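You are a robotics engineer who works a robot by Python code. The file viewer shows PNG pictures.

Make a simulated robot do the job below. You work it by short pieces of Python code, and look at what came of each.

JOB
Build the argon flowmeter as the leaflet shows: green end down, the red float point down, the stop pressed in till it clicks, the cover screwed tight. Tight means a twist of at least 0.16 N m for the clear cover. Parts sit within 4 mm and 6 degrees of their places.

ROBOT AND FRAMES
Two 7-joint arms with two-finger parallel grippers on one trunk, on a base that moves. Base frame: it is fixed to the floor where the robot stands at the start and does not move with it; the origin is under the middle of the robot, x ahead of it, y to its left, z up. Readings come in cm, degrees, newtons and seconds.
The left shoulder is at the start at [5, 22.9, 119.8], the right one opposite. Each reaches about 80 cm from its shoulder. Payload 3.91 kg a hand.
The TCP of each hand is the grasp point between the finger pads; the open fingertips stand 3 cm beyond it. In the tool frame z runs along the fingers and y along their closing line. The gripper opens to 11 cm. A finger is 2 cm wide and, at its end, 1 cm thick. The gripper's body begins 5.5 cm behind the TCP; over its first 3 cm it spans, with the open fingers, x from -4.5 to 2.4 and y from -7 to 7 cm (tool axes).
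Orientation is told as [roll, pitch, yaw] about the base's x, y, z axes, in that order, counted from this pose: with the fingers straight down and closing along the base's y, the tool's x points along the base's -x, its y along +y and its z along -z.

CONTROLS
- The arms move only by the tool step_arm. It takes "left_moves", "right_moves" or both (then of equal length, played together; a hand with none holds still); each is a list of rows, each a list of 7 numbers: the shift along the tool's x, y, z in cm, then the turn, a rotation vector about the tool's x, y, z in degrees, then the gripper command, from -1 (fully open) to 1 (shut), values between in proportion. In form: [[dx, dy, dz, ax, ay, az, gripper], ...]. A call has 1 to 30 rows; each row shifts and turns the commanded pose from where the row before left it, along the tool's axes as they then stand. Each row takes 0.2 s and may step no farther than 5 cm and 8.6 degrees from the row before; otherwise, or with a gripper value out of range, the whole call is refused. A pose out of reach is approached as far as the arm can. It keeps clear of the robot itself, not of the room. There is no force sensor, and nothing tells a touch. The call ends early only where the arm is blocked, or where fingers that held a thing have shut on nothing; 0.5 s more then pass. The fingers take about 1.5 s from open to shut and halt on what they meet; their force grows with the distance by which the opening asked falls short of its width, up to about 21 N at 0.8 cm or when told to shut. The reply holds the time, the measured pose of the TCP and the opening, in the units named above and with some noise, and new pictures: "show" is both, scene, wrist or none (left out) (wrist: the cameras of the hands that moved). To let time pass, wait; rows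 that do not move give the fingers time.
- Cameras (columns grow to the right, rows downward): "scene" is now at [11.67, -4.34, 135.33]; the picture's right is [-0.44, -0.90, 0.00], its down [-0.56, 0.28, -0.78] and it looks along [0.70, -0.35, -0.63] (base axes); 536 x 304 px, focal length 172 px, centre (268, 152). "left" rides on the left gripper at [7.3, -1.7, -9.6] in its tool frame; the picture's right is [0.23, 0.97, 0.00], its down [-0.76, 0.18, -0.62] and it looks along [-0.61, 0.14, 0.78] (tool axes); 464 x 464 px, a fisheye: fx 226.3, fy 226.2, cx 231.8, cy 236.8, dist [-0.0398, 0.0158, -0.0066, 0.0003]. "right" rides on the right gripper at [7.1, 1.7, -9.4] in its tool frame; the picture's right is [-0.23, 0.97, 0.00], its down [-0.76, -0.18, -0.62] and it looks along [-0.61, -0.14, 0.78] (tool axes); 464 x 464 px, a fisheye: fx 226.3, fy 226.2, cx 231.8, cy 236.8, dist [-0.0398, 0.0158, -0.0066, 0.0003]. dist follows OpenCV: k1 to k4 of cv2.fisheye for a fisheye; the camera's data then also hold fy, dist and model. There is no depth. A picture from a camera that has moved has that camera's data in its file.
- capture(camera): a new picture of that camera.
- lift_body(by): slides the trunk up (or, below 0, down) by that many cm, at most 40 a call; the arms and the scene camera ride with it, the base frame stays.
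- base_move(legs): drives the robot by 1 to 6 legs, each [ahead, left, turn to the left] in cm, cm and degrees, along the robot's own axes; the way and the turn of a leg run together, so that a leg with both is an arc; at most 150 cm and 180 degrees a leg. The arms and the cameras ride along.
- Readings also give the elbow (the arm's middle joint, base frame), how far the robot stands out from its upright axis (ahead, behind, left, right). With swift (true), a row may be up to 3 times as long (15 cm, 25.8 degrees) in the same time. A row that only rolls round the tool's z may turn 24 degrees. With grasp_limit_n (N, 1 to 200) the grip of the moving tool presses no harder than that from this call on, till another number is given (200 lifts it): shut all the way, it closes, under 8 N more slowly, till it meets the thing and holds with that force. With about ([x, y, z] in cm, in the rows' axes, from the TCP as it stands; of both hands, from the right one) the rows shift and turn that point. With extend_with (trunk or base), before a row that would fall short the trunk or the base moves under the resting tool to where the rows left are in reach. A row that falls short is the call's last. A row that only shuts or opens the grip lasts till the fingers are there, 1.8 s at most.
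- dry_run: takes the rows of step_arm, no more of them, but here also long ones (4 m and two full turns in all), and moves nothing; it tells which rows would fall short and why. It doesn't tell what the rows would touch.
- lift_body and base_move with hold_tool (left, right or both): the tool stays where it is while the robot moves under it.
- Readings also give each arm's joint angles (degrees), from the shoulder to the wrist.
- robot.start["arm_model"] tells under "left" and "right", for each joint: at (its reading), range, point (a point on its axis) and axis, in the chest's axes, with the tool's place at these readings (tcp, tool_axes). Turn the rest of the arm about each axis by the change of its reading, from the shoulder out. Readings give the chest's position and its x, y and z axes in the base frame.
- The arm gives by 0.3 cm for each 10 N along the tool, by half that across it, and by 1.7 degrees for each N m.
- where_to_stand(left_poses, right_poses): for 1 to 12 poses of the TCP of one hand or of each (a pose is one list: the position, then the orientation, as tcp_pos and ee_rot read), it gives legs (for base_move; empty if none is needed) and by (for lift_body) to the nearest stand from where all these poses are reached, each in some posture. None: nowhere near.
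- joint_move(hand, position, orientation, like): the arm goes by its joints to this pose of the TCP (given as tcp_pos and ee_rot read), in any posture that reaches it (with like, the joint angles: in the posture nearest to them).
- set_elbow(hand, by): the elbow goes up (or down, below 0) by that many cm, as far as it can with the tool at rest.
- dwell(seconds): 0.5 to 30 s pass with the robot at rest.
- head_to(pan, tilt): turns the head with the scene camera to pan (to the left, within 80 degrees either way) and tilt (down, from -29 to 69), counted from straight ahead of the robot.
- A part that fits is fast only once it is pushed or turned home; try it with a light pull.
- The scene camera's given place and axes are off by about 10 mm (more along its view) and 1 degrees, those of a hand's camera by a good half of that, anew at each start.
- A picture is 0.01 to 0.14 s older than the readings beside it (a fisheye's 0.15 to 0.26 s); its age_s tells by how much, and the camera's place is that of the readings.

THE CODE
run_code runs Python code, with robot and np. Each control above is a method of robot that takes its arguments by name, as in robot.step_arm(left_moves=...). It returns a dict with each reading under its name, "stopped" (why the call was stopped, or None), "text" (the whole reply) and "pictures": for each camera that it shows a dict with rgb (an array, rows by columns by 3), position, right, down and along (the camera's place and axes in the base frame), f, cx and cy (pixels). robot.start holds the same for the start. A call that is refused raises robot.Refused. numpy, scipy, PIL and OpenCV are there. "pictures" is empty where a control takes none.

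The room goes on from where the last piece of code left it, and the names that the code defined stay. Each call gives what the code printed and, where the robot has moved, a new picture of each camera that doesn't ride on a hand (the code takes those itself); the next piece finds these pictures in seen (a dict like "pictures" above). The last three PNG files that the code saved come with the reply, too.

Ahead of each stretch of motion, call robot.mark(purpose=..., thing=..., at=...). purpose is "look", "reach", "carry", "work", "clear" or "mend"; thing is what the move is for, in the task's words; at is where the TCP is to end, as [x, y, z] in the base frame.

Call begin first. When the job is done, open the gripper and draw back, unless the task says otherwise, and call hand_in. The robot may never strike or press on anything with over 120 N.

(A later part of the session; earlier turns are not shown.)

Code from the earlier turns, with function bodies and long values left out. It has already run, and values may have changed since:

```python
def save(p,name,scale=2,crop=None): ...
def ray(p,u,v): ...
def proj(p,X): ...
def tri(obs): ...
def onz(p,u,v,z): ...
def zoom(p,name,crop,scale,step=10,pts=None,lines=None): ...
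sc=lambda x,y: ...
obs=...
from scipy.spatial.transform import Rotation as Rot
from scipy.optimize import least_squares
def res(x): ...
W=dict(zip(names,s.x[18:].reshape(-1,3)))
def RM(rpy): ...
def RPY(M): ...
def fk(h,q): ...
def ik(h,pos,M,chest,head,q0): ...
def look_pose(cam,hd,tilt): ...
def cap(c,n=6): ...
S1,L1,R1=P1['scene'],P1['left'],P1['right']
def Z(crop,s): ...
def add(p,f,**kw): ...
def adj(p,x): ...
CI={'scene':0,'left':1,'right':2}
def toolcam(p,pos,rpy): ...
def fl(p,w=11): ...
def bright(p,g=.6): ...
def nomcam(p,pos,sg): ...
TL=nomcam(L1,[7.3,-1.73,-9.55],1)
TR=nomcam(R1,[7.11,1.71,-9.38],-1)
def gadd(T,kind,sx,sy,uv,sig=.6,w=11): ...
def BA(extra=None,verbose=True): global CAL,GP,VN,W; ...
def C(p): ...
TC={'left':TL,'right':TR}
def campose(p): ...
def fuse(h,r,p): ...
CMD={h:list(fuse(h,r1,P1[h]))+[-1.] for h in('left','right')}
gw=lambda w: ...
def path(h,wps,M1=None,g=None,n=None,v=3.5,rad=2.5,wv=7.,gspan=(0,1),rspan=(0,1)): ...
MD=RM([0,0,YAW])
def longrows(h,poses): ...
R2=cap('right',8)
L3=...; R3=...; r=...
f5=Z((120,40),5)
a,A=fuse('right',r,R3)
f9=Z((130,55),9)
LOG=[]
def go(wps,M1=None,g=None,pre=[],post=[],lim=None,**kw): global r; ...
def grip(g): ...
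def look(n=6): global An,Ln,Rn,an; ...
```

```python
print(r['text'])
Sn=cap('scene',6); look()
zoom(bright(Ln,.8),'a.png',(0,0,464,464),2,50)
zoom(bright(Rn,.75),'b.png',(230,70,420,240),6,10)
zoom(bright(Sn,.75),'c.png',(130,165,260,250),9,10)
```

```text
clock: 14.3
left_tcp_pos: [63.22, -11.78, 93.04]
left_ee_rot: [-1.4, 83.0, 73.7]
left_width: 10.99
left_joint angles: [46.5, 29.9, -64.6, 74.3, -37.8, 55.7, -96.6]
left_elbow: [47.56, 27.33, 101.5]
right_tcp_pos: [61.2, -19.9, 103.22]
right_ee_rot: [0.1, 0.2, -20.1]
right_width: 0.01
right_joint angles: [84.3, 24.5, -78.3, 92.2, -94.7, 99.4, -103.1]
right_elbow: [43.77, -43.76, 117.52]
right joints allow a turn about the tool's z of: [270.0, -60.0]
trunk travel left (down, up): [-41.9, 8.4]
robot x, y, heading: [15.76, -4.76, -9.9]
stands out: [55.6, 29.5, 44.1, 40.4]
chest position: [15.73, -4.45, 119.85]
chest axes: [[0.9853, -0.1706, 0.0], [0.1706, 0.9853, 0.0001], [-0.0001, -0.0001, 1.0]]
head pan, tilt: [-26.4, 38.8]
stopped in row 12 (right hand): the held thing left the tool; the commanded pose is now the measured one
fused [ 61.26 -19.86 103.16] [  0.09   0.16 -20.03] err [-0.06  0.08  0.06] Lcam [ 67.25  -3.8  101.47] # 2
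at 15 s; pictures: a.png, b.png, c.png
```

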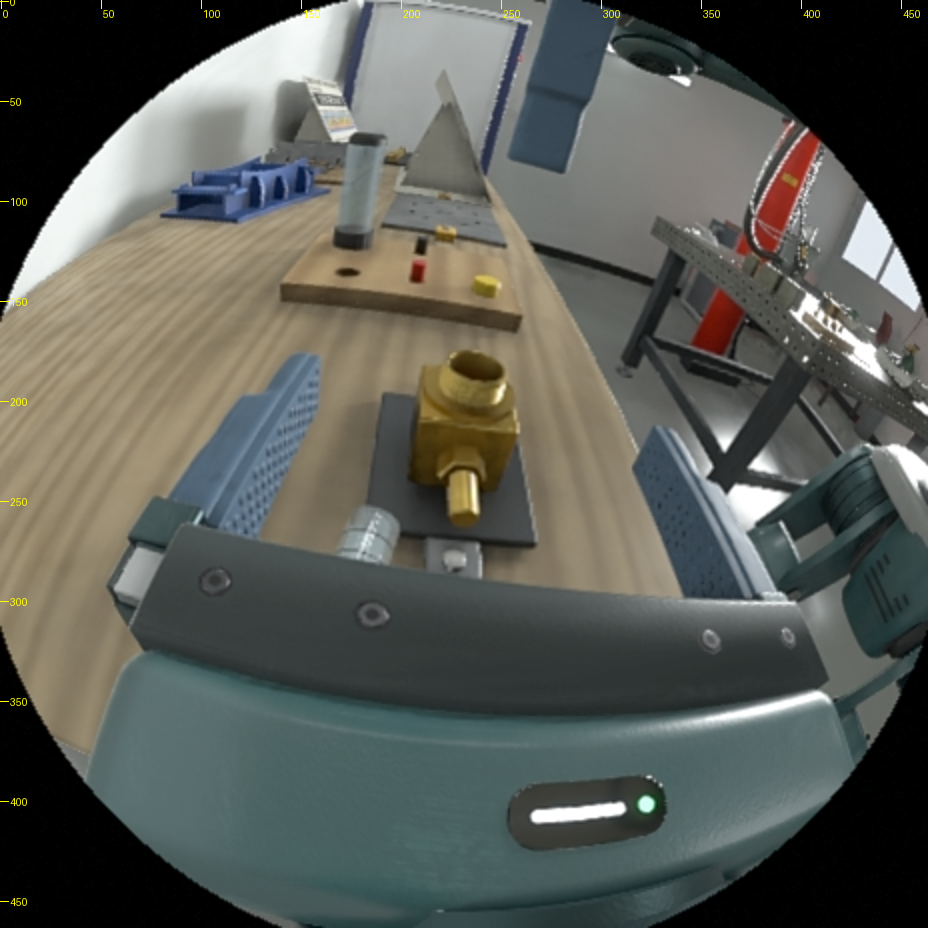

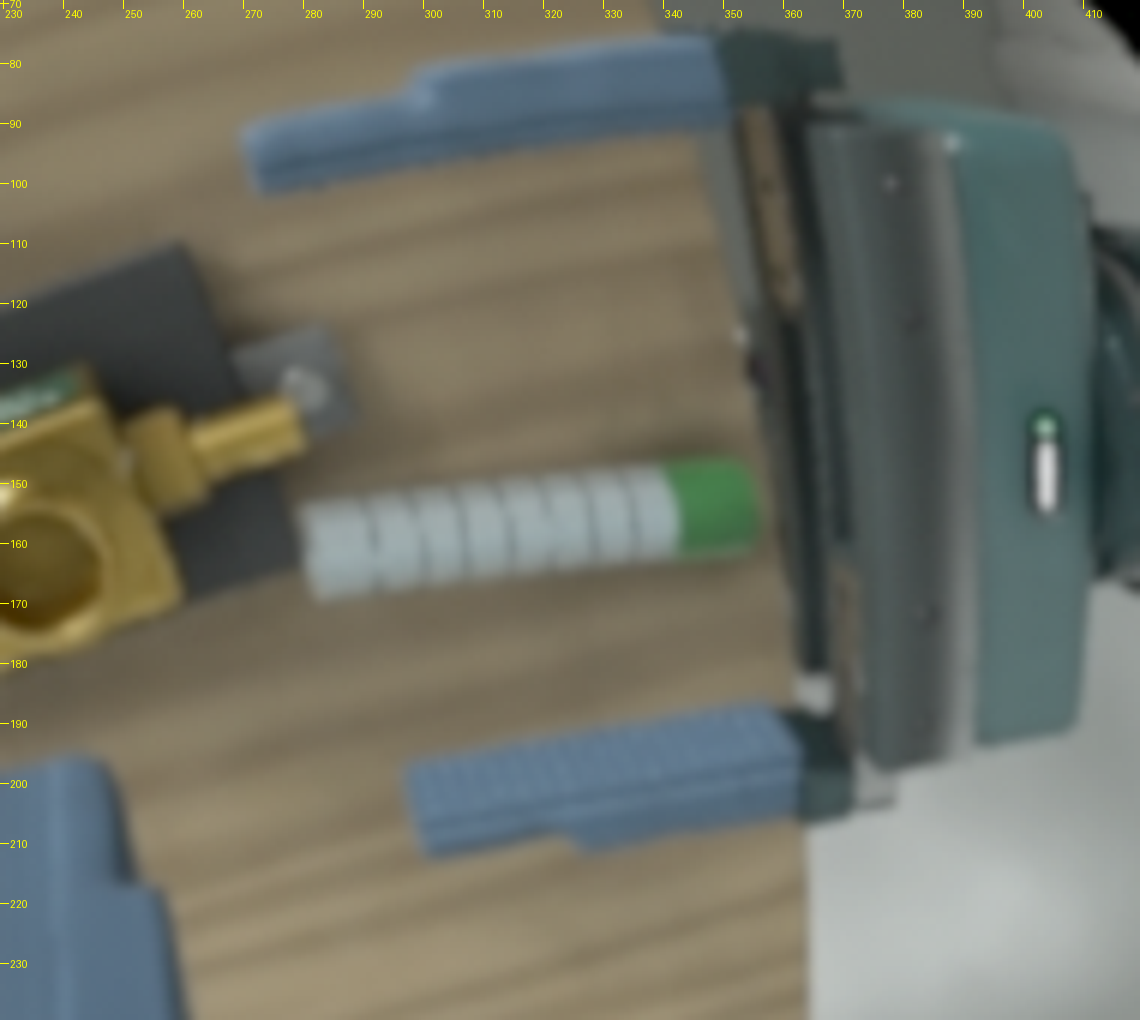

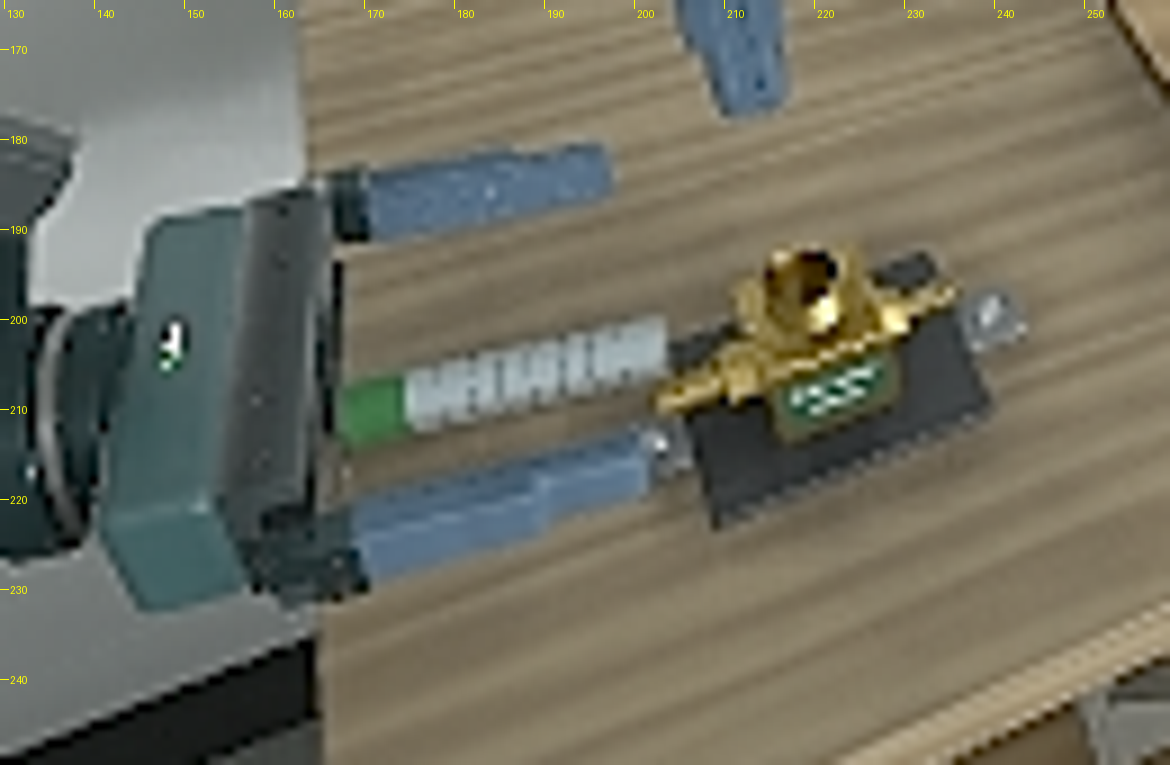

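```python
R4,L4,S4=Rn,Ln,Sn
CMD['right'][0]=an.copy()
add(R4,Z((170,110),6),sock_top=(396,332),screwR=(131,353),screwL=(665,148),plateFR=(106,178),plateBR=(262,470),plateFL=(541,0))
add(L4,Z((170,30),5),sock_top=(343,764),red_top=(198,504),stop_top=(368,548),black_top=(206,444),rack_fl_top=(457,639))
obs['cover_top']=[o for o in obs['cover_top'] if o[0] is not R3]
BA(verbose=False); print(W['sock_top'],VN[id(R4)].round(2),VN[id(L4)].round(2))
def circ(c,ax,rad,n=40):
    ax=np.array(ax,float);ax/=np.linalg.norm(ax); u=np.cross(ax,[1,0,0] if abs(ax[0])<.8 else [0,1,0]);u/=np.linalg.norm(u);v=np.cross(ax,u)
    t=np.linspace(0,2*np.pi,n+1); return np.array(c)+rad*(np.outer(np.cos(t),u)+np.outer(np.sin(t),v))
f6=Z((230,70),6)
cR=C(R4)
for a,b in[((305,506),(318,601)),((500,481),(512,578)),((665,462),(676,559)),((735,457),(748,553))]:
    A_=onz(cR,*f6(*a),86);B_=onz(cR,*f6(*b),86);print((A_+B_)/2,np.linalg.norm(A_-B_))
R_0=LOG[0][4]; tr=adj(TR,CAL[2]);
zoom(bright(R_0,.75),'a.png',(180,140,300,280),7,10,lines=[proj(tr,circ([0,0,.5],[0,0,1],1.05)),proj(tr,circ([0,0,9.7],[0,0,1],1.0))]+fl(tr,2.09))
zoom(bright(L4,.75),'b.png',(160,160,280,290),7,10,lines=[proj(C(L4),circ(W['sock_top'],[0,0,1],rr_)) for rr_ in(1.1,1.3)])
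zoom(bright(R4,.75),'c.png',(200,130,280,200),10,10,lines=[proj(cR,circ(W['sock_top'],[0,0,1],rr_)) for rr_ in(1.1,1.3)])
```

```text
86.75661075918332 
 [[ 0.91  0.7   1.07  0.3   1.23  0.19]
 [-0.72  0.03  0.23  0.18 -0.46  0.37]
 [-0.28 -0.06 -1.51 -0.1  -0.47  0.27]] 
 [[0.2  0.2  0.17 0.18 0.17 0.13]
 [0.03 0.04 0.07 0.1  0.08 0.09]
 [0.03 0.05 0.07 0.1  0.09 0.08]]
[ 61.31227575 -19.88635343  91.06631652] [-0.07 -0.    0.01 -0.01 -0.05 -0.04] [ 0.01  0.01  0.03 -0.1   0.05  0.02]
[ 65.695 -15.575  86.   ] 2.2601327394646535
[ 67.36 -11.41  86.  ] 2.3590676124265793
[68.81  -7.545 86.   ] 2.4286004199950257
[69.515 -5.76  86.   ] 2.469757073074189
at 15 s; pictures: a.png, b.png, c.png
```

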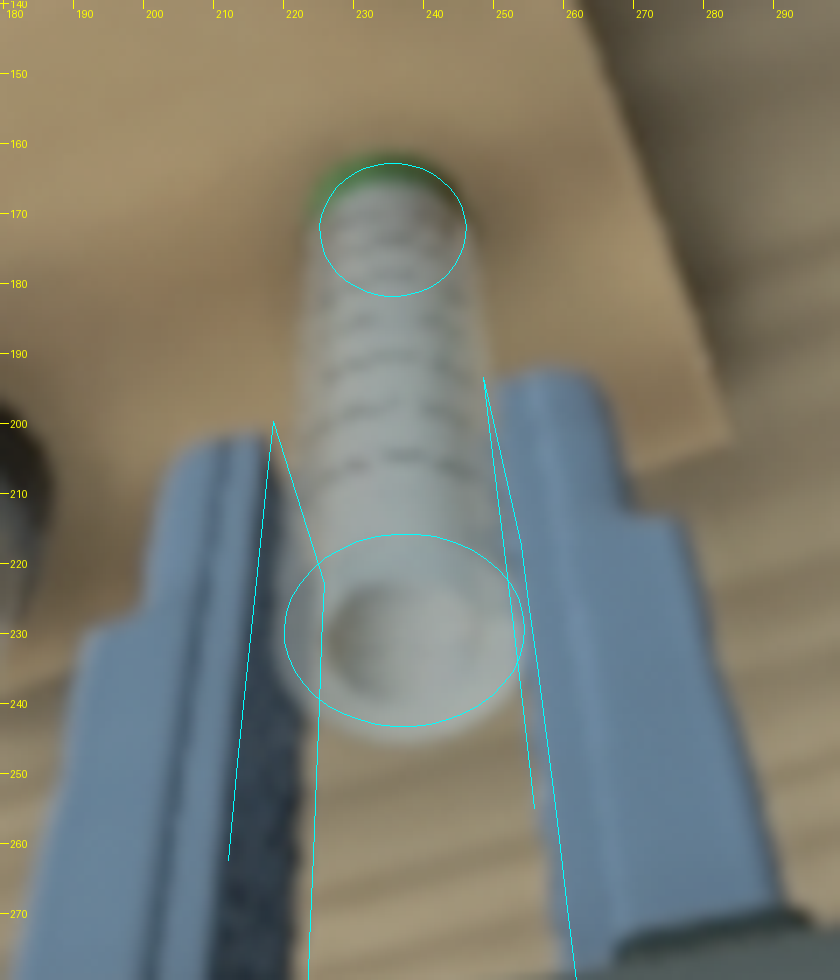

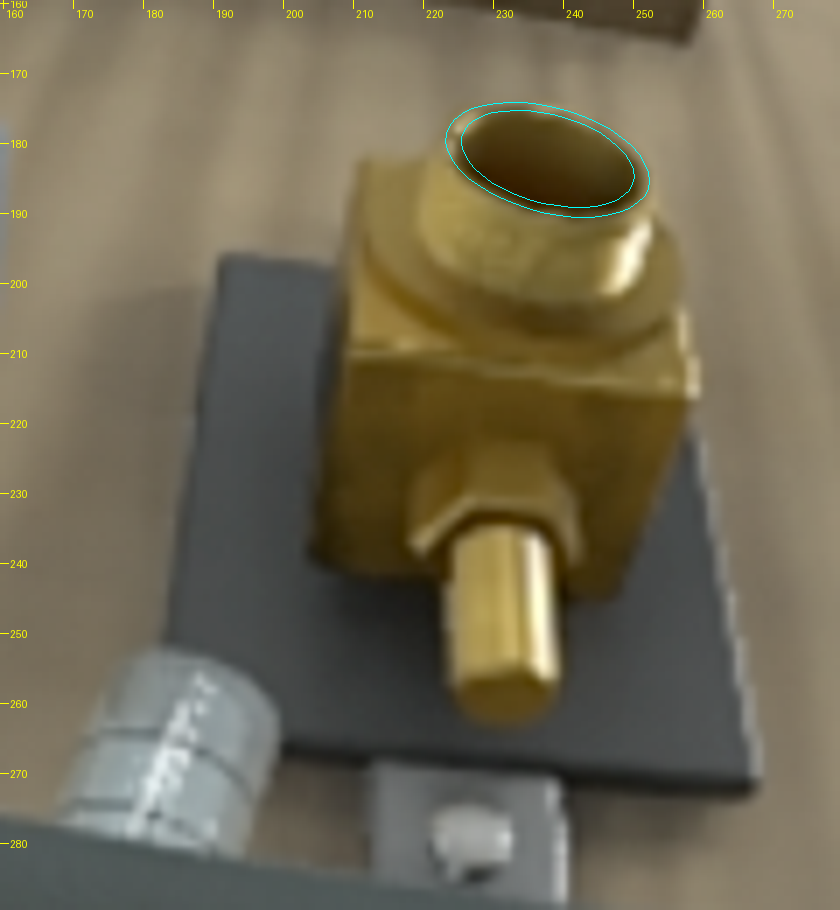

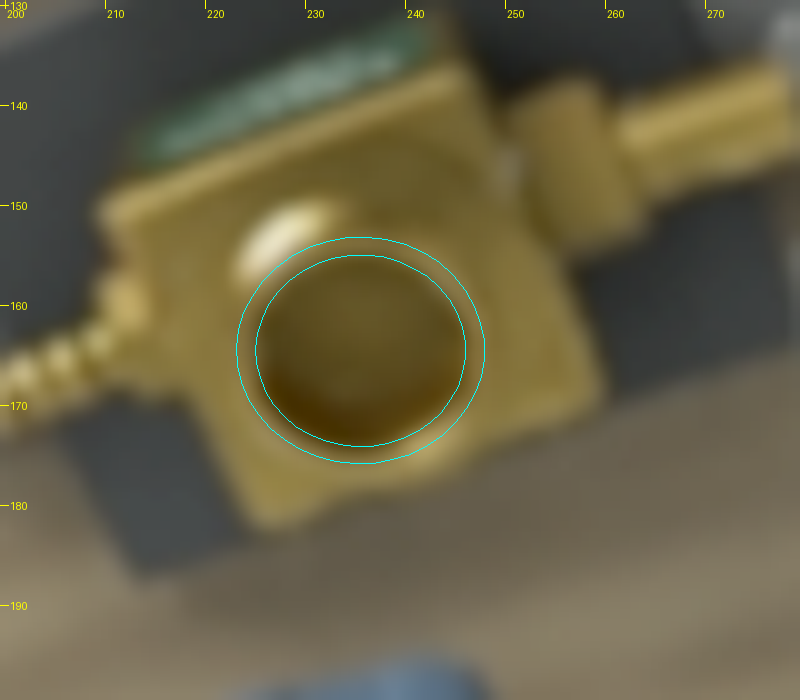

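```python
from scipy.ndimage import map_coordinates, gaussian_filter
def sil(p,A,B,rad,side,n=12,t0=0,t1=1,rad2=None):
    A=np.array(A,float);B=np.array(B,float); ax=(B-A)/np.linalg.norm(B-A); v=p['position']-A; v-=ax*(v@ax); D=np.linalg.norm(v); v/=D; w=np.cross(ax,v)
    c=rad/D; o=c*v+side*np.sqrt(1-c*c)*w; t=np.linspace(t0,t1,n)
    return A+np.outer(t,B-A)+np.outer(rad+((rad2 or rad)-rad)*t,o)
def arc(p,c,ax,rad,a0,a1,n=12):
    ax=np.array(ax,float);ax/=np.linalg.norm(ax); v=p['position']-c; v-=ax*(v@ax); v/=np.linalg.norm(v); w=np.cross(ax,v); t=np.radians(np.linspace(a0,a1,n))
    return c+rad*(np.outer(np.cos(t),v)+np.outer(np.sin(t),w))
def edges(p,uv,rng):
    t=np.gradient(uv,axis=0); t/=np.linalg.norm(t,axis=1)[:,None]; nn=np.c_[-t[:,1],t[:,0]]
    s=np.arange(-rng-.5,rng+.51,.1); img=p.get('img',p['rgb']).astype(float)
    P=uv[:,None,:]+s[None,:,None]*nn[:,None,:]
    pr=np.mean([np.stack([map_coordinates(img[...,c],[P[...,1]+k*t[:,None,1],P[...,0]+k*t[:,None,0]],order=3) for c in range(3)],-1) for k in(-.8,0,.8)],0)
    g=np.linalg.norm(pr[:,10:]-pr[:,:-10],axis=-1); i=g.argmax(1); ok=(i>0)&(i<g.shape[1]-1)&(g.max(1)>4)
    return uv+s[5:-5][i][:,None]*nn,nn,ok
def efit(model,x0,prior=None,rngs=(3,2,1.5)):
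    x=np.array(x0,float)
    for rng in rngs:
        E=[edges(p,proj(p,X),rng) for p,X in model(x)]
        def f(y):
            rr=[(((proj(p,X)-e)*nn).sum(1)*ok)/.3 for (p,X),(e,nn,ok) in zip(model(y),E)]
            return np.concatenate(rr+([np.atleast_1d(prior(y))] if prior else []))
        s=least_squares(f,x,loss='soft_l1'); x=s.x
    global EF; EF=[(p,proj(p,X),e[ok]) for (p,X),(e,nn,ok) in zip(model(x),E)]
    print('fit',x.round(3),'sd',np.sqrt(np.diag(np.linalg.pinv(s.jac.T@s.jac))).round(3),'med res',np.median(np.abs(s.fun)).round(2)*.3)
    return x
def eshow(p,name,scale=6,m=15,g=.75):
    ls=[l for q,l,e in EF if q is p]; es=np.concatenate([e for q,l,e in EF if q is p]); al=np.concatenate(ls)
    zoom(bright(p,g),name,tuple(int(v) for v in np.r_[al.min(0)-m,al.max(0)+m]),scale,10,pts=es,lines=ls)
cR,cL,cS=C(R4),C(L4),adj(S4,CAL[0])
def m(x):
    A,B,rad=x[:3],x[3:6],x[6]; ax=B-A
    return [(cR,sil(cR,A,B,rad,s,20,.04,.96)) for s in(1,-1)]+[(cR,arc(cR,B,ax,rad,-70,70))]+[(cL,sil(cL,A,B,rad,s,6,.02,.16)) for s in(1,-1)]+[(cL,arc(cL,A,ax,rad,-70,70))]
xt=efit(m,[65.6,-15.6,86.2,69.5,-5.8,86.1,1.1],prior=lambda x:[(x[5]-85-x[6])/.02],rngs=(4,3,2,1.5))
print(np.linalg.norm(xt[3:6]-xt[:3]))
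eshow(cR,'a.png',9);eshow(cL,'b.png',10)
zoom(cS,'c.png',(155,185,215,225),12,lines=[proj(cS,sil(cS,xt[:3],xt[3:6],xt[6],s)) for s in(1,-1)])
```

```text
fit [ 65.737 -15.331  86.106  69.569  -5.397  86.059   1.06 ] sd [0.013 0.059 0.08  0.027 0.026 0.021 0.008] med res 0.186
10.648032037064901
at 15 s; pictures: a.png, b.png, c.png
```

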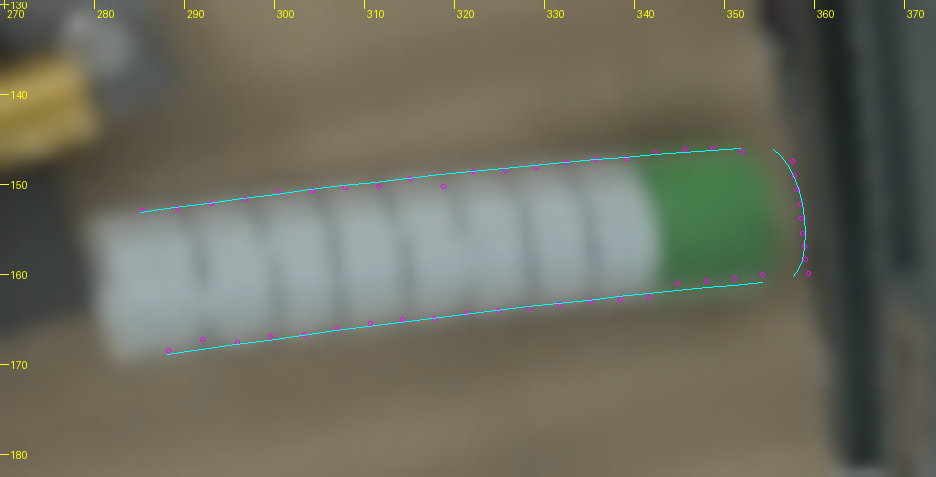

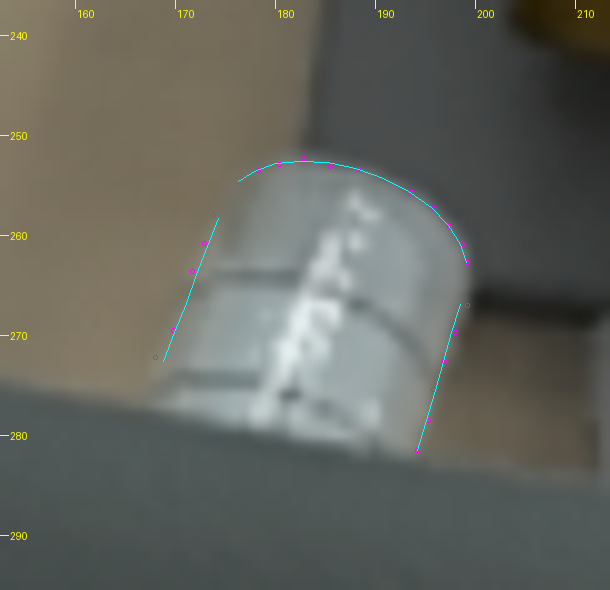

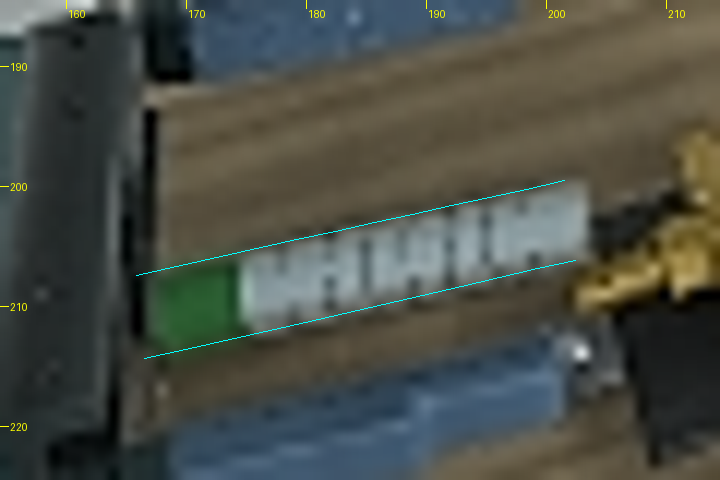

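```python
ls=[fuse('left',l[6],l[5]) for l in LOG[:2]]
CMD['left']=[np.mean([l[0] for l in ls],0),Rot.from_matrix([l[1] for l in ls]).mean().as_matrix(),-1.]
print(CMD['left'][0],RPY(CMD['left'][1]))
dT=(xt[3:6]-xt[:3]);dT[2]=0;dT/=np.linalg.norm(dT); yawT=np.degrees(np.arctan2(dT[1],dT[0]))
Gp=xt[:3]+dT*4.2; print(Gp,yawT)
rl,el=path('left',[[65,-11,95],[Gp[0],Gp[1],91.8]],RM([0,0,yawT]),g=gw(4.6),n=16)
rr,er=path('right',[[56,-29,102],[54,-32,95.5]],MD,g=gw(3.0),n=9,rad=4)
rr=rr+grip(gw(3.0))*(len(rl)-len(rr))
d=robot.dry_run(left_moves=rl,right_moves=rr);print(d['text'])
if 'every row' in d['text']:
    robot.mark(purpose='mend',thing='fallen flow tube',at=[float(Gp[0]),float(Gp[1]),88.3])
    r=robot.step_arm(left_moves=rl,right_moves=rr); CMD['left']=el;CMD['right']=er
    print(r['text']); look()
    al,Al=fuse('left',r,Ln);print(al,RPY(Al),el[0])
    for p,nm in((Ln,'a.png'),(Rn,'b.png')):
        c=C(p); zoom(bright(c,.8),nm,(0,0,464,464),2,50,lines=[proj(c,sil(c,xt[:3],xt[3:6],xt[6],s)) for s in(1,-1)]+[proj(c,circ(W['sock_top'],[0,0,1],1.15))])
```

```text
[ 63.30656366 -11.72441158  93.05457597] [-1.29823515 83.04229268 73.81112074]
[ 67.24880532 -11.41281268  86.10555653] 68.90879507388298
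every row is in reach
clock: 19.1
left_tcp_pos: [67.28, -11.38, 91.95]
left_ee_rot: [-0.2, 0.1, 69.0]
left_width: 4.53
left_joint angles: [90.0, 9.1, -107.4, 70.5, -84.2, 73.5, -40.6]
left_elbow: [55.47, 14.99, 119.17]
right_tcp_pos: [53.81, -32.0, 95.66]
right_ee_rot: [0.3, 0.3, -19.9]
right_width: 2.96
right_joint angles: [73.9, 50.8, -79.9, 111.4, -99.9, 91.2, -110.3]
right_elbow: [33.2, -53.62, 114.36]
left joints allow a turn about the tool's z of: [130.0, -210.0]
right joints allow a turn about the tool's z of: [280.0, -60.0]
trunk travel left (down, up): [-41.9, 8.4]
robot x, y, heading: [15.76, -4.76, -9.9]
stands out: [57.8, 29.5, 32.9, 52.1]
chest position: [15.79, -4.4, 119.82]
chest axes: [[0.9853, -0.1706, 0.0], [0.1706, 0.9853, 0.0], [0.0, 0.0, 1.0]]
head pan, tilt: [-26.4, 38.8]
fused [ 53.82 -32.02  95.67] [  0.32   0.26 -19.93] err [-0.18 -0.02  0.17] Lcam [ 66.22 -18.95 101.39] # 3
[ 67.27209277 -11.44788029  91.89697264] [-0.19486141  0.0122791  68.96469234] [ 67.24880532 -11.41281268  91.8       ]
at 19 s; pictures: scene, a.png, b.png
```

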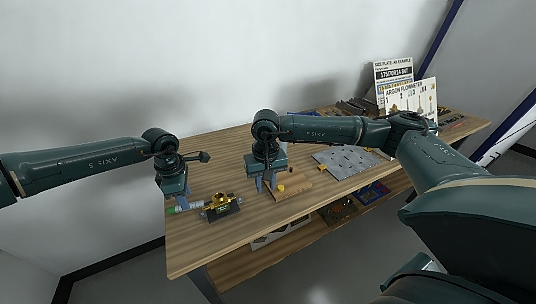

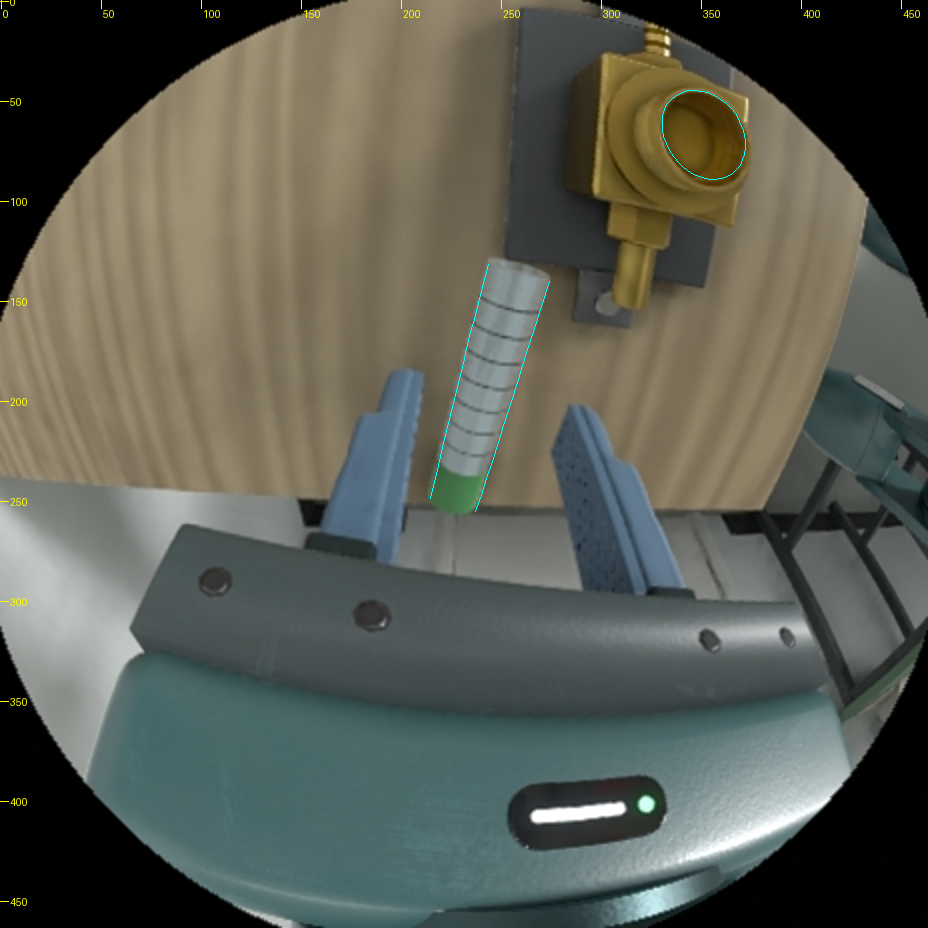

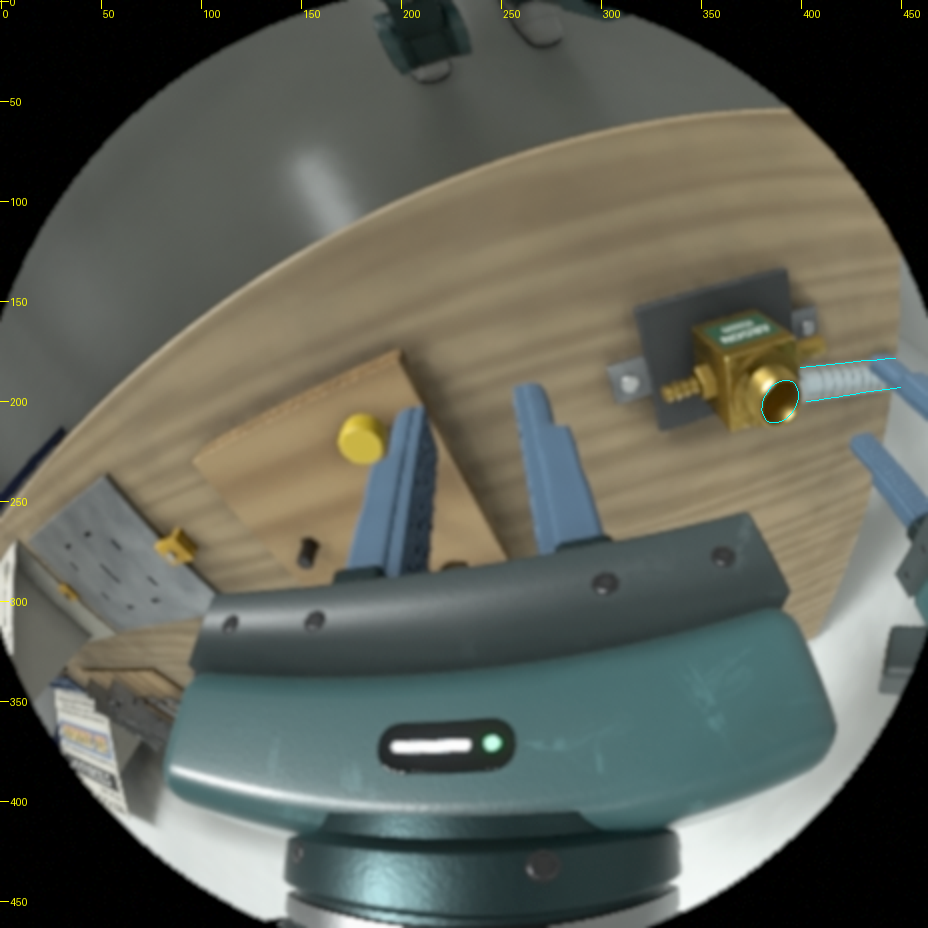

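```python
L5,R5=Ln,Rn
c=C(L5)
zoom(bright(c,.7),'a.png',(245,0,385,170),6,10,lines=[proj(c,circ(W['sock_top']-[0,0,dz],[0,0,1],1.15)) for dz in(2.0,)])
zoom(bright(c,.8),'b.png',(190,120,300,265),7,10)
zoom(bright(R5,.7),'c.png',(295,125,420,225),8,10)
```

```text
at 19 s; pictures: a.png, b.png, c.png
```

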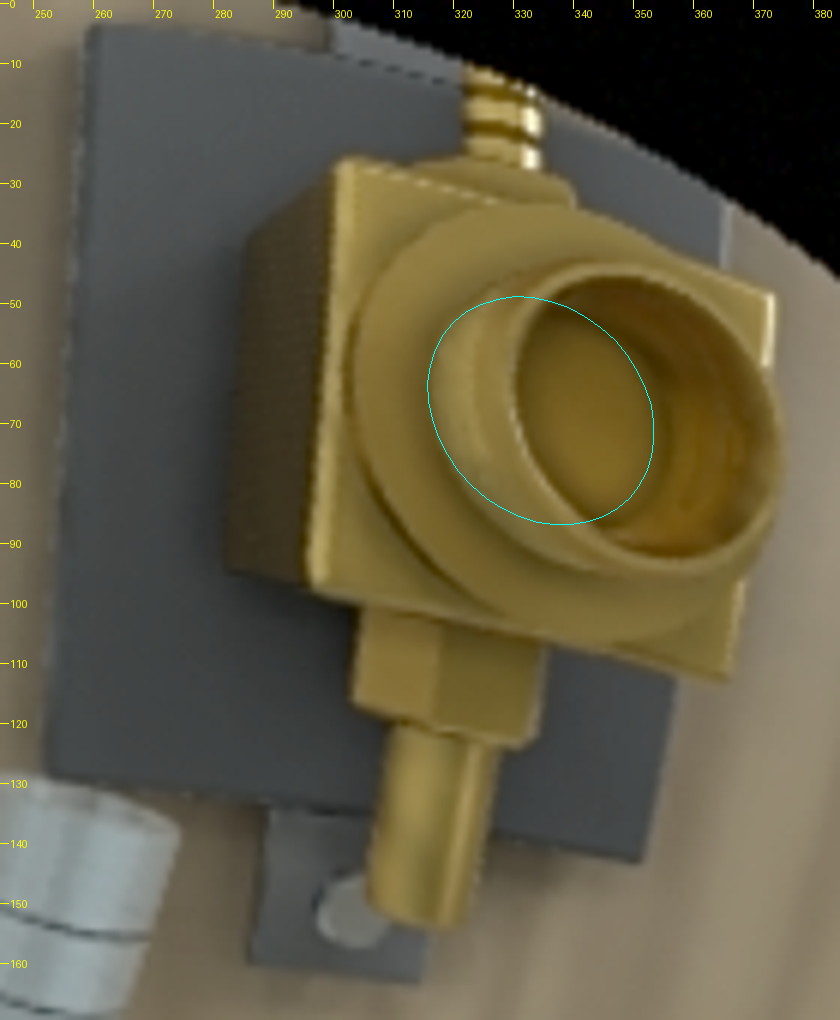

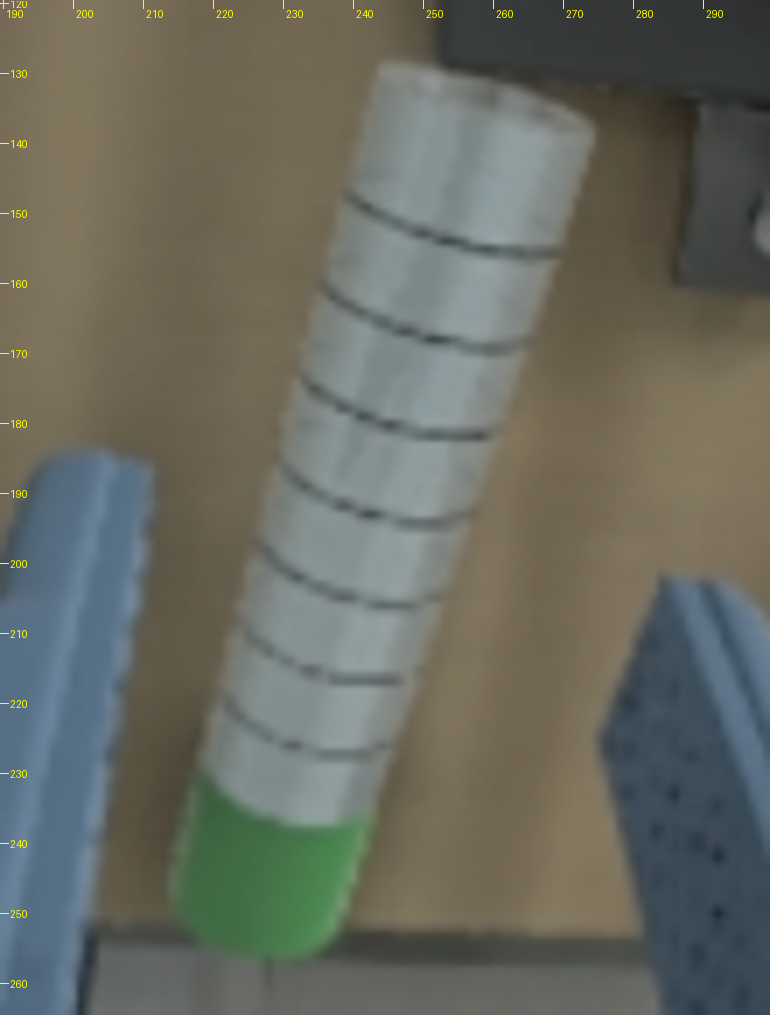

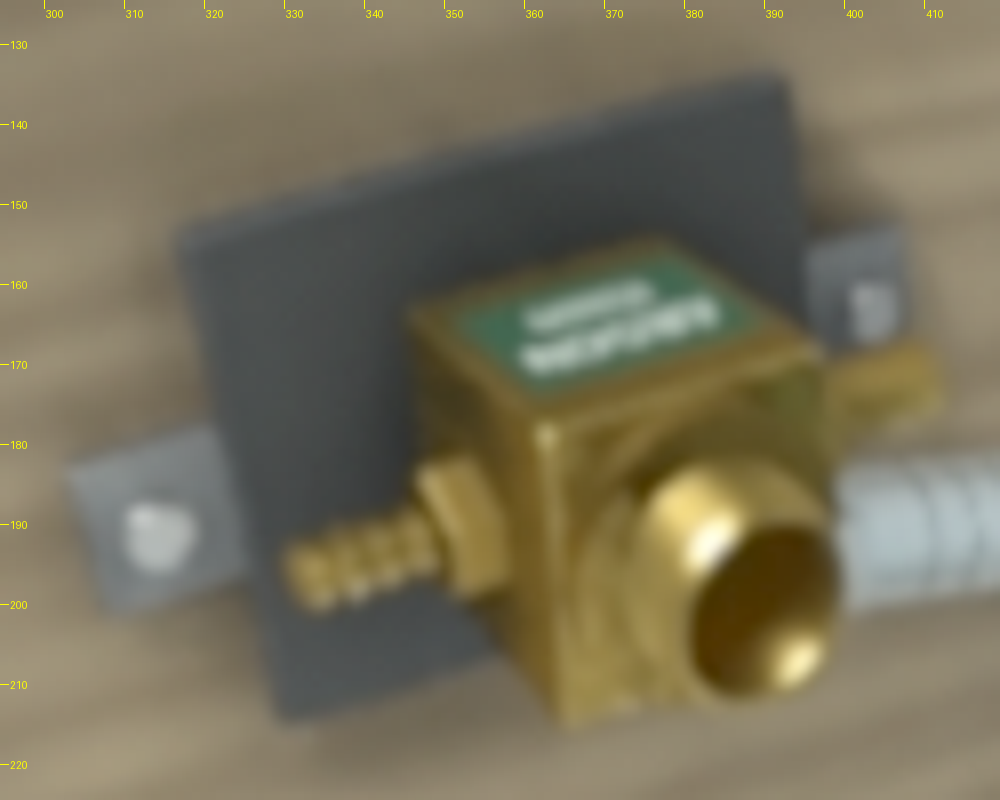

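```python
add(L5,Z((245,0),6),plateBR=(90,24),plateBL=(49,778),plateFL=(642,862),screwL=(355,911))
add(R5,Z((295,125),8),screwR=(161,537),screwL=(873,312),plateFR=(181,247),plateBR=(281,724),plateFL=(790,82))
UP=np.array([0,0,1.])
def fit_sock(p,pr=False):
    c=C(p); z=W['sock_top'][2]
    x=efit(lambda x:[(c,circ([x[0],x[1],z],UP,x[2],48))],[*W['sock_top'][:2],1.18],rngs=(2,1.5,1))
    return c,np.array([x[0],x[1],z])
for p in(L5,R5,L4,R4,L3):
    c,X=fit_sock(p); add(p,lambda u,v:(u,v),sock_top=proj(c,X))
gadd(TL,'tip',1,1,Z((190,120),7)(663,572),w=4.55);gadd(TL,'tip',-1,1,Z((190,120),7)(596,740),w=4.55);gadd(TL,'tip',1,-1,Z((190,120),7)(155,461),w=4.55)
BA(verbose=False)
for k in['sock_top','red_top','red_bot','stop_top','plateBL','rack_fl_bot','rack_fl_top']: print(k,W[k].round(2))
c5,cR,cL=C(L5),C(R4),C(L4)
def m(x):
    A,B,rad=x[:3],x[3:6],x[6]; ax=B-A
    return [(c,sil(c,A,B,rad,s,20,.04,.9)) for s in(1,-1) for c in(c5,cR)]+[(c5,arc(c5,B,ax,rad,-70,70))]+[(cL,sil(cL,A,B,rad,s,6,.02,.16)) for s in(1,-1)]+[(cL,arc(cL,A,ax,rad,-70,70))]
xt=efit(m,xt); print(np.linalg.norm(xt[3:6]-xt[:3]),np.degrees(np.arctan2(*(xt[3:5]-xt[:2])[::-1])))
eshow(c5,'a.png',6)
def w2t(p,X):
    c=C(p);T=adj(TC[p['cam']],CAL[CI[p['cam']]]); B=np.c_[c['right'],c['down'],c['along']];Bt=np.c_[T['right'],T['down'],T['along']]
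    return T['position']+Bt@B.T@(np.array(X)-c['position'])
print(w2t(L5,xt[:3]),w2t(L5,xt[3:6]),w2t(L5,W['plateBL']))
```

```text
fit [ 61.281 -19.786   1.215] sd [0.005 0.004 0.003] med res 0.20400000000000001
fit [ 61.406 -19.824   1.214] sd [0.012 0.009 0.007] med res 0.237
fit [ 61.309 -19.777   1.182] sd [0.01  0.013 0.008] med res 0.195
fit [ 61.332 -19.916   1.138] sd [0.009 0.008 0.006] med res 0.099
fit [ 61.31  -19.842   1.16 ] sd [0.009 0.013 0.007] med res 0.222
94.9068115157335 
 [[ 0.94  0.67  1.01  0.29  1.18  0.21]
 [-0.73  0.03  0.19  0.16 -0.41  0.35]
 [-0.28 -0.07 -1.56 -0.13 -0.45  0.27]] 
 [[0.2  0.2  0.15 0.17 0.17 0.12]
 [0.02 0.04 0.05 0.09 0.07 0.08]
 [0.02 0.04 0.06 0.09 0.08 0.08]]
sock_top [ 61.3  -19.86  91.11]
red_top [ 60.4  -40.13  88.37]
red_bot [ 60.39 -40.13  86.71]
stop_top [ 54.53 -39.05  87.84]
plateBL [ 66.07 -15.75  85.33]
rack_fl_bot [ 52.23 -35.11  85.01]
rack_fl_top [ 52.29 -35.06  86.65]
fit [ 65.714 -15.454  85.944  69.585  -5.671  85.841   1.093] sd [0.011 0.025 0.037 0.015 0.038 0.045 0.004] med res 0.222
10.521188103895227 68.41155771181292
[4.18870179 0.07174408 5.88482731] [-6.3314532  -0.02602676  5.99518482] [ 4.3373522  -0.36080045  6.50495622]
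at 19 s; pictures: a.png
```

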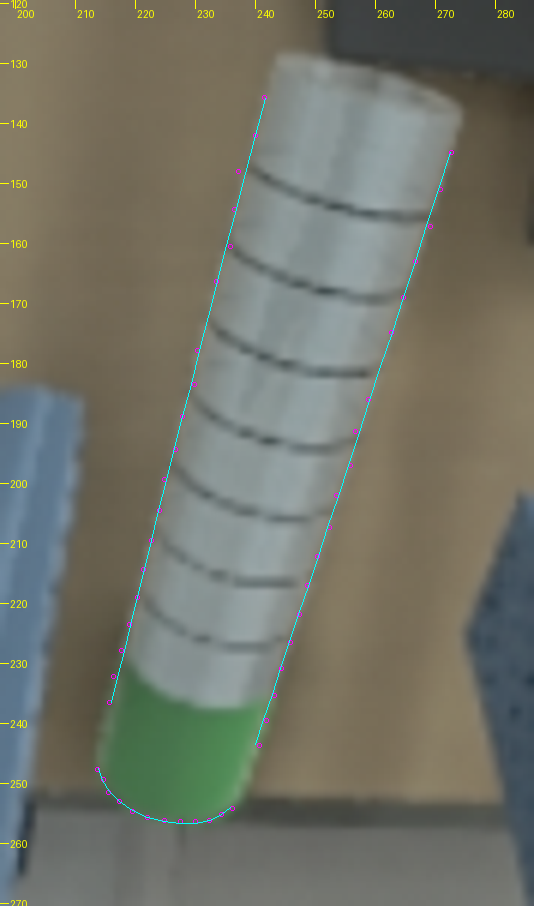

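```python
def gol(wps,M1=None,g=None,pre=[],post=[],lim=None,**kw):
    global r
    rows,e=path('left',wps,M1,g,**kw) if wps is not None else ([],list(CMD['left']))
    rows=pre+rows+post; e[2]=rows[-1][6]
    r=robot.step_arm(left_moves=rows,**({'grasp_limit_n':lim} if lim else {})); CMD['left']=e
    print('stopped',r['stopped'],'| t',r['clock'],'cmd',e[0].round(2),'meas',r['left_tcp_pos'],r['left_ee_rot'],'w',r['left_width'],'q',r['left_joint angles'])
    return r
tl=adj(TL,CAL[1]);tr=adj(TR,CAL[2])
def intool(p):
    q=dict(tl if p['cam']=='left' else tr); q['rgb']=p['rgb'];q['img']=p['img']; return q
def fit_tubeL(x0,name):
    c=intool(Ln)
    def m(x):
        A,B=x[:3],x[3:6]; return [(c,sil(c,A,B,1.1,s,8,t0,t1)) for s in(1,-1) for t0,t1 in[(.03,.25),(.7,.9)]]+[(c,arc(c,A,B-A,1.1,-70,70)),(c,arc(c,B,B-A,1.1,-70,70))]
    x=efit(m,x0,prior=lambda x:[(np.linalg.norm(x[3:6]-x[:3])-10.45)/.05,(x[2]-x[5])/.3],rngs=(4,3,2,1.5)); eshow(c,name,5,35); return x
robot.mark(purpose='mend',thing='fallen flow tube',at=[float(Gp[0]),float(Gp[1]),88.2])
gol([[Gp[0],Gp[1],88.2]],RM([0.1,0,68.4]),n=5,post=grip(1),lim=15)
look(); xa=fit_tubeL([4.19,0,2.25,-6.3,0,2.3],'a.png')
gol([[Gp[0],Gp[1],90.2]],n=4)
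look(); xb=fit_tubeL(xa,'b.png')
```

```text
stopped None | t 21.6 cmd [ 67.25 -11.41  88.2 ] meas [67.19, -11.53, 88.19] [0.1, -0.1, 68.3] w 2.11 q [86.2, 7.9, -108.9, 67.8, -86.2, 70.6, -41.9]
fused [ 53.82 -32.02  95.67] [  0.32   0.26 -19.94] err [-0.18 -0.02  0.17] Lcam [ 66.16 -19.    97.69] # 4
fit [ 4.426 -0.002  2.143 -6.05   0.051  2.346] sd [0.021 0.013 0.057 0.056 0.02  0.052] med res 0.10200000000000001
stopped None | t 22.8 cmd [ 67.25 -11.41  90.2 ] meas [67.15, -11.49, 90.24] [0.1, 0.0, 68.3] w 2.11 q [88.2, 8.7, -107.8, 69.3, -85.2, 72.5, -41.6]
fused [ 53.83 -32.02  95.67] [  0.32   0.26 -19.94] err [-0.17 -0.02  0.17] Lcam [ 66.12 -18.86  99.76] # 5
fit [ 4.496 -0.     2.16  -6.695  0.257  3.   ] sd [0.033 0.016 0.068 0.225 0.055 0.197] med res 0.177
at 23 s; pictures: scene, a.png, b.png
```

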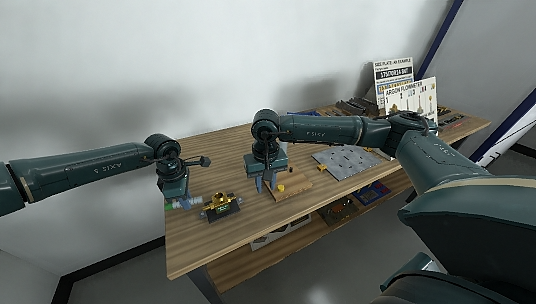

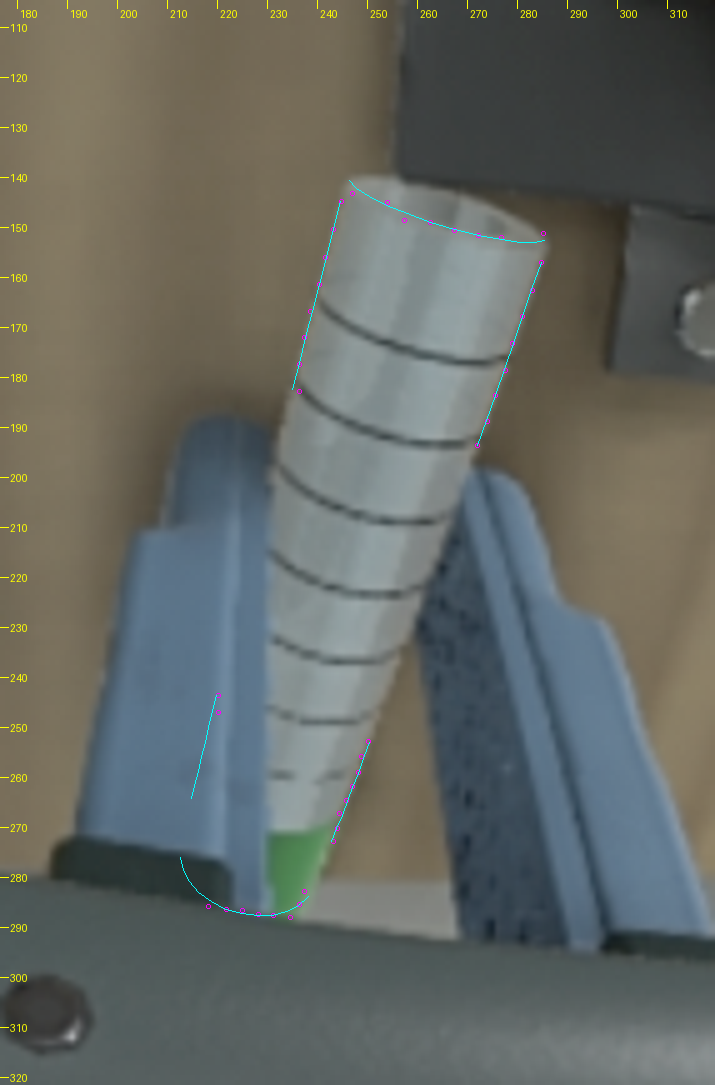

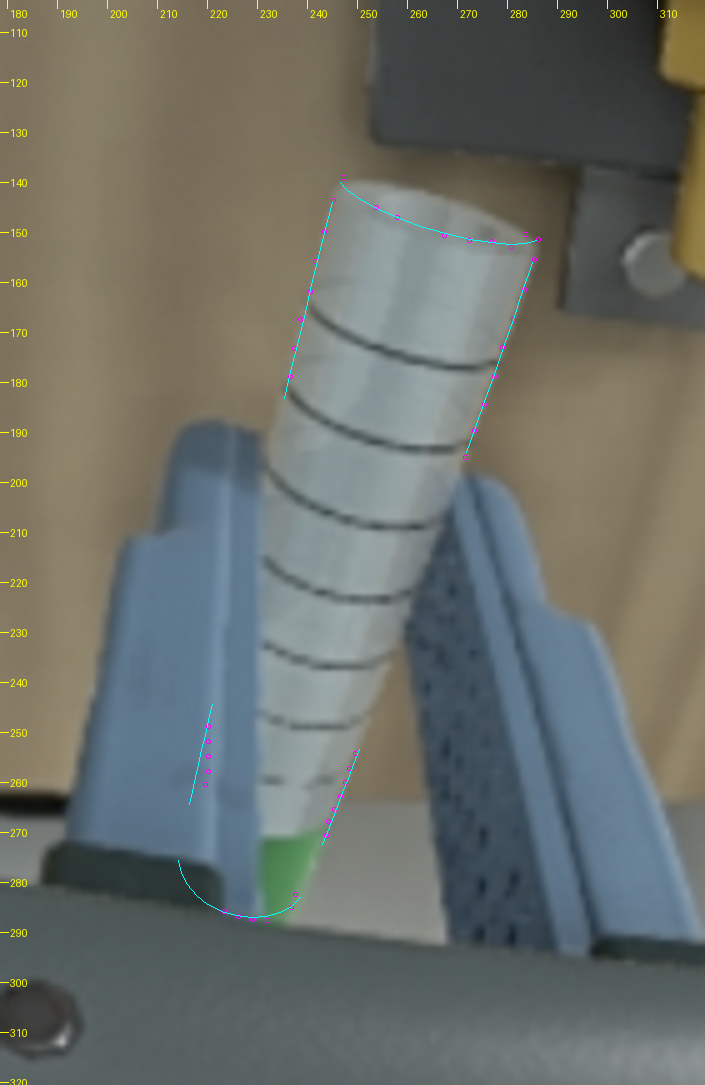

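```python
SK=W['sock_top'].copy()
MU=RM([0,90,73]); tB=np.array([-6.2,0.02,2.2]);tA=np.array([4.3,0,2.15])
ph=SK+[0,0,.7]-MU@tB; print(ph)
wps=[[66.5,-12.3,96.5],ph+[.5,1,.9],ph]
rows,e=path('left',wps,MU,n=20,rad=3,rspan=(0,.9))
def sim(h,rows):
    p,M,_=CMD[h]; out=[]
    for x in rows: p=p+M@np.array(x[:3]); M=M@Rot.from_rotvec(np.radians(x[3:6])).as_matrix(); out.append((p,M))
    return out
for p,M in sim('left',rows)[::2]: print((p+M@tB).round(1),(p+M@tA).round(1),(p+M@[-4.5,0,-8]).round(1))
print(np.linalg.norm(np.array(rows)[:,3:6],axis=1).max())
d=robot.dry_run(left_moves=rows+[[-3,0,0,0,0,0,1]]);print(d['text'])
if 'every row' in d['text']:
    robot.mark(purpose='carry',thing='flow tube, green end down, into the brass body',at=[float(v) for v in ph-[0,0,2.5]])
    gol(wps,MU,n=20,rad=3,rspan=(0,.9)); look()
    al,Al=fuse('left',r,Ln); print(al,al+Al@tB,al+Al@tA)
    c=C(Ln); zoom(bright(c,.75),'a.png',(150,110,340,300),5,10,lines=[proj(c,circ(SK,UP,1.18))],pts=[proj(c,W[k]) for k in W])
    c=C(R5);c['rgb']=Rn['rgb']; zoom(bright(c,.75),'b.png',(340,150,464,290),7,10,lines=[proj(c,sil(c,SK,SK+[0,0,10],1.1,s)) for s in(1,-1)])
```

```text
[ 61.96446927 -17.76149805  98.00591855]
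[69.5 -5.7 88. ] [ 65.6 -15.4  88.2] [68.9 -7.2 98.2]
[69.3 -6.  88.1] [ 65.5 -15.7  89.2] [69.1 -6.6 98.5]
[69.  -6.6 88.5] [ 65.3 -16.1  91.2] [69.3 -5.7 98.7]
[68.3 -7.9 89.1] [ 65.1 -16.5  94.1] [69.4 -4.6 98.8]
[67.4 -9.7 89.9] [ 64.7 -16.9  97.1] [69.1 -4.3 98.5]
[ 65.9 -12.1  90.6] [ 64.  -17.5  99.5] [68.3 -4.9 97.6]
[ 64.2 -15.   91.3] [ 63.1 -18.1 101.3] [67.  -6.3 96.1]
[ 62.6 -17.8  92. ] [ 62.3 -18.6 102.5] [65.5 -8.2 94.6]
[ 61.6 -19.3  92.1] [ 61.7 -19.3 102.6] [64.6 -9.6 93.8]
[ 61.3 -19.8  91.9] [ 61.4 -19.8 102.4] [ 64.3 -10.1  93.6]
7.150502525167928
every row is in reach
stopped None | t 27.1 cmd [ 61.96 -17.76  98.01] meas [62.02, -17.83, 98.12] [18.5, 89.8, 91.5] w 2.11 q [48.2, 22.3, -62.7, 74.3, -36.6, 53.6, -93.8]
fused [ 53.82 -32.02  95.67] [  0.32   0.25 -19.93] err [-0.18 -0.02  0.17] Lcam [ 66.43  -9.04 105.21] # 6
[ 61.99787733 -17.74380338  98.01185231] [ 61.33566575 -19.82924936  91.80759644] [ 61.36671721 -19.80780807 102.30766673]
at 27 s; pictures: scene, a.png, b.png
```

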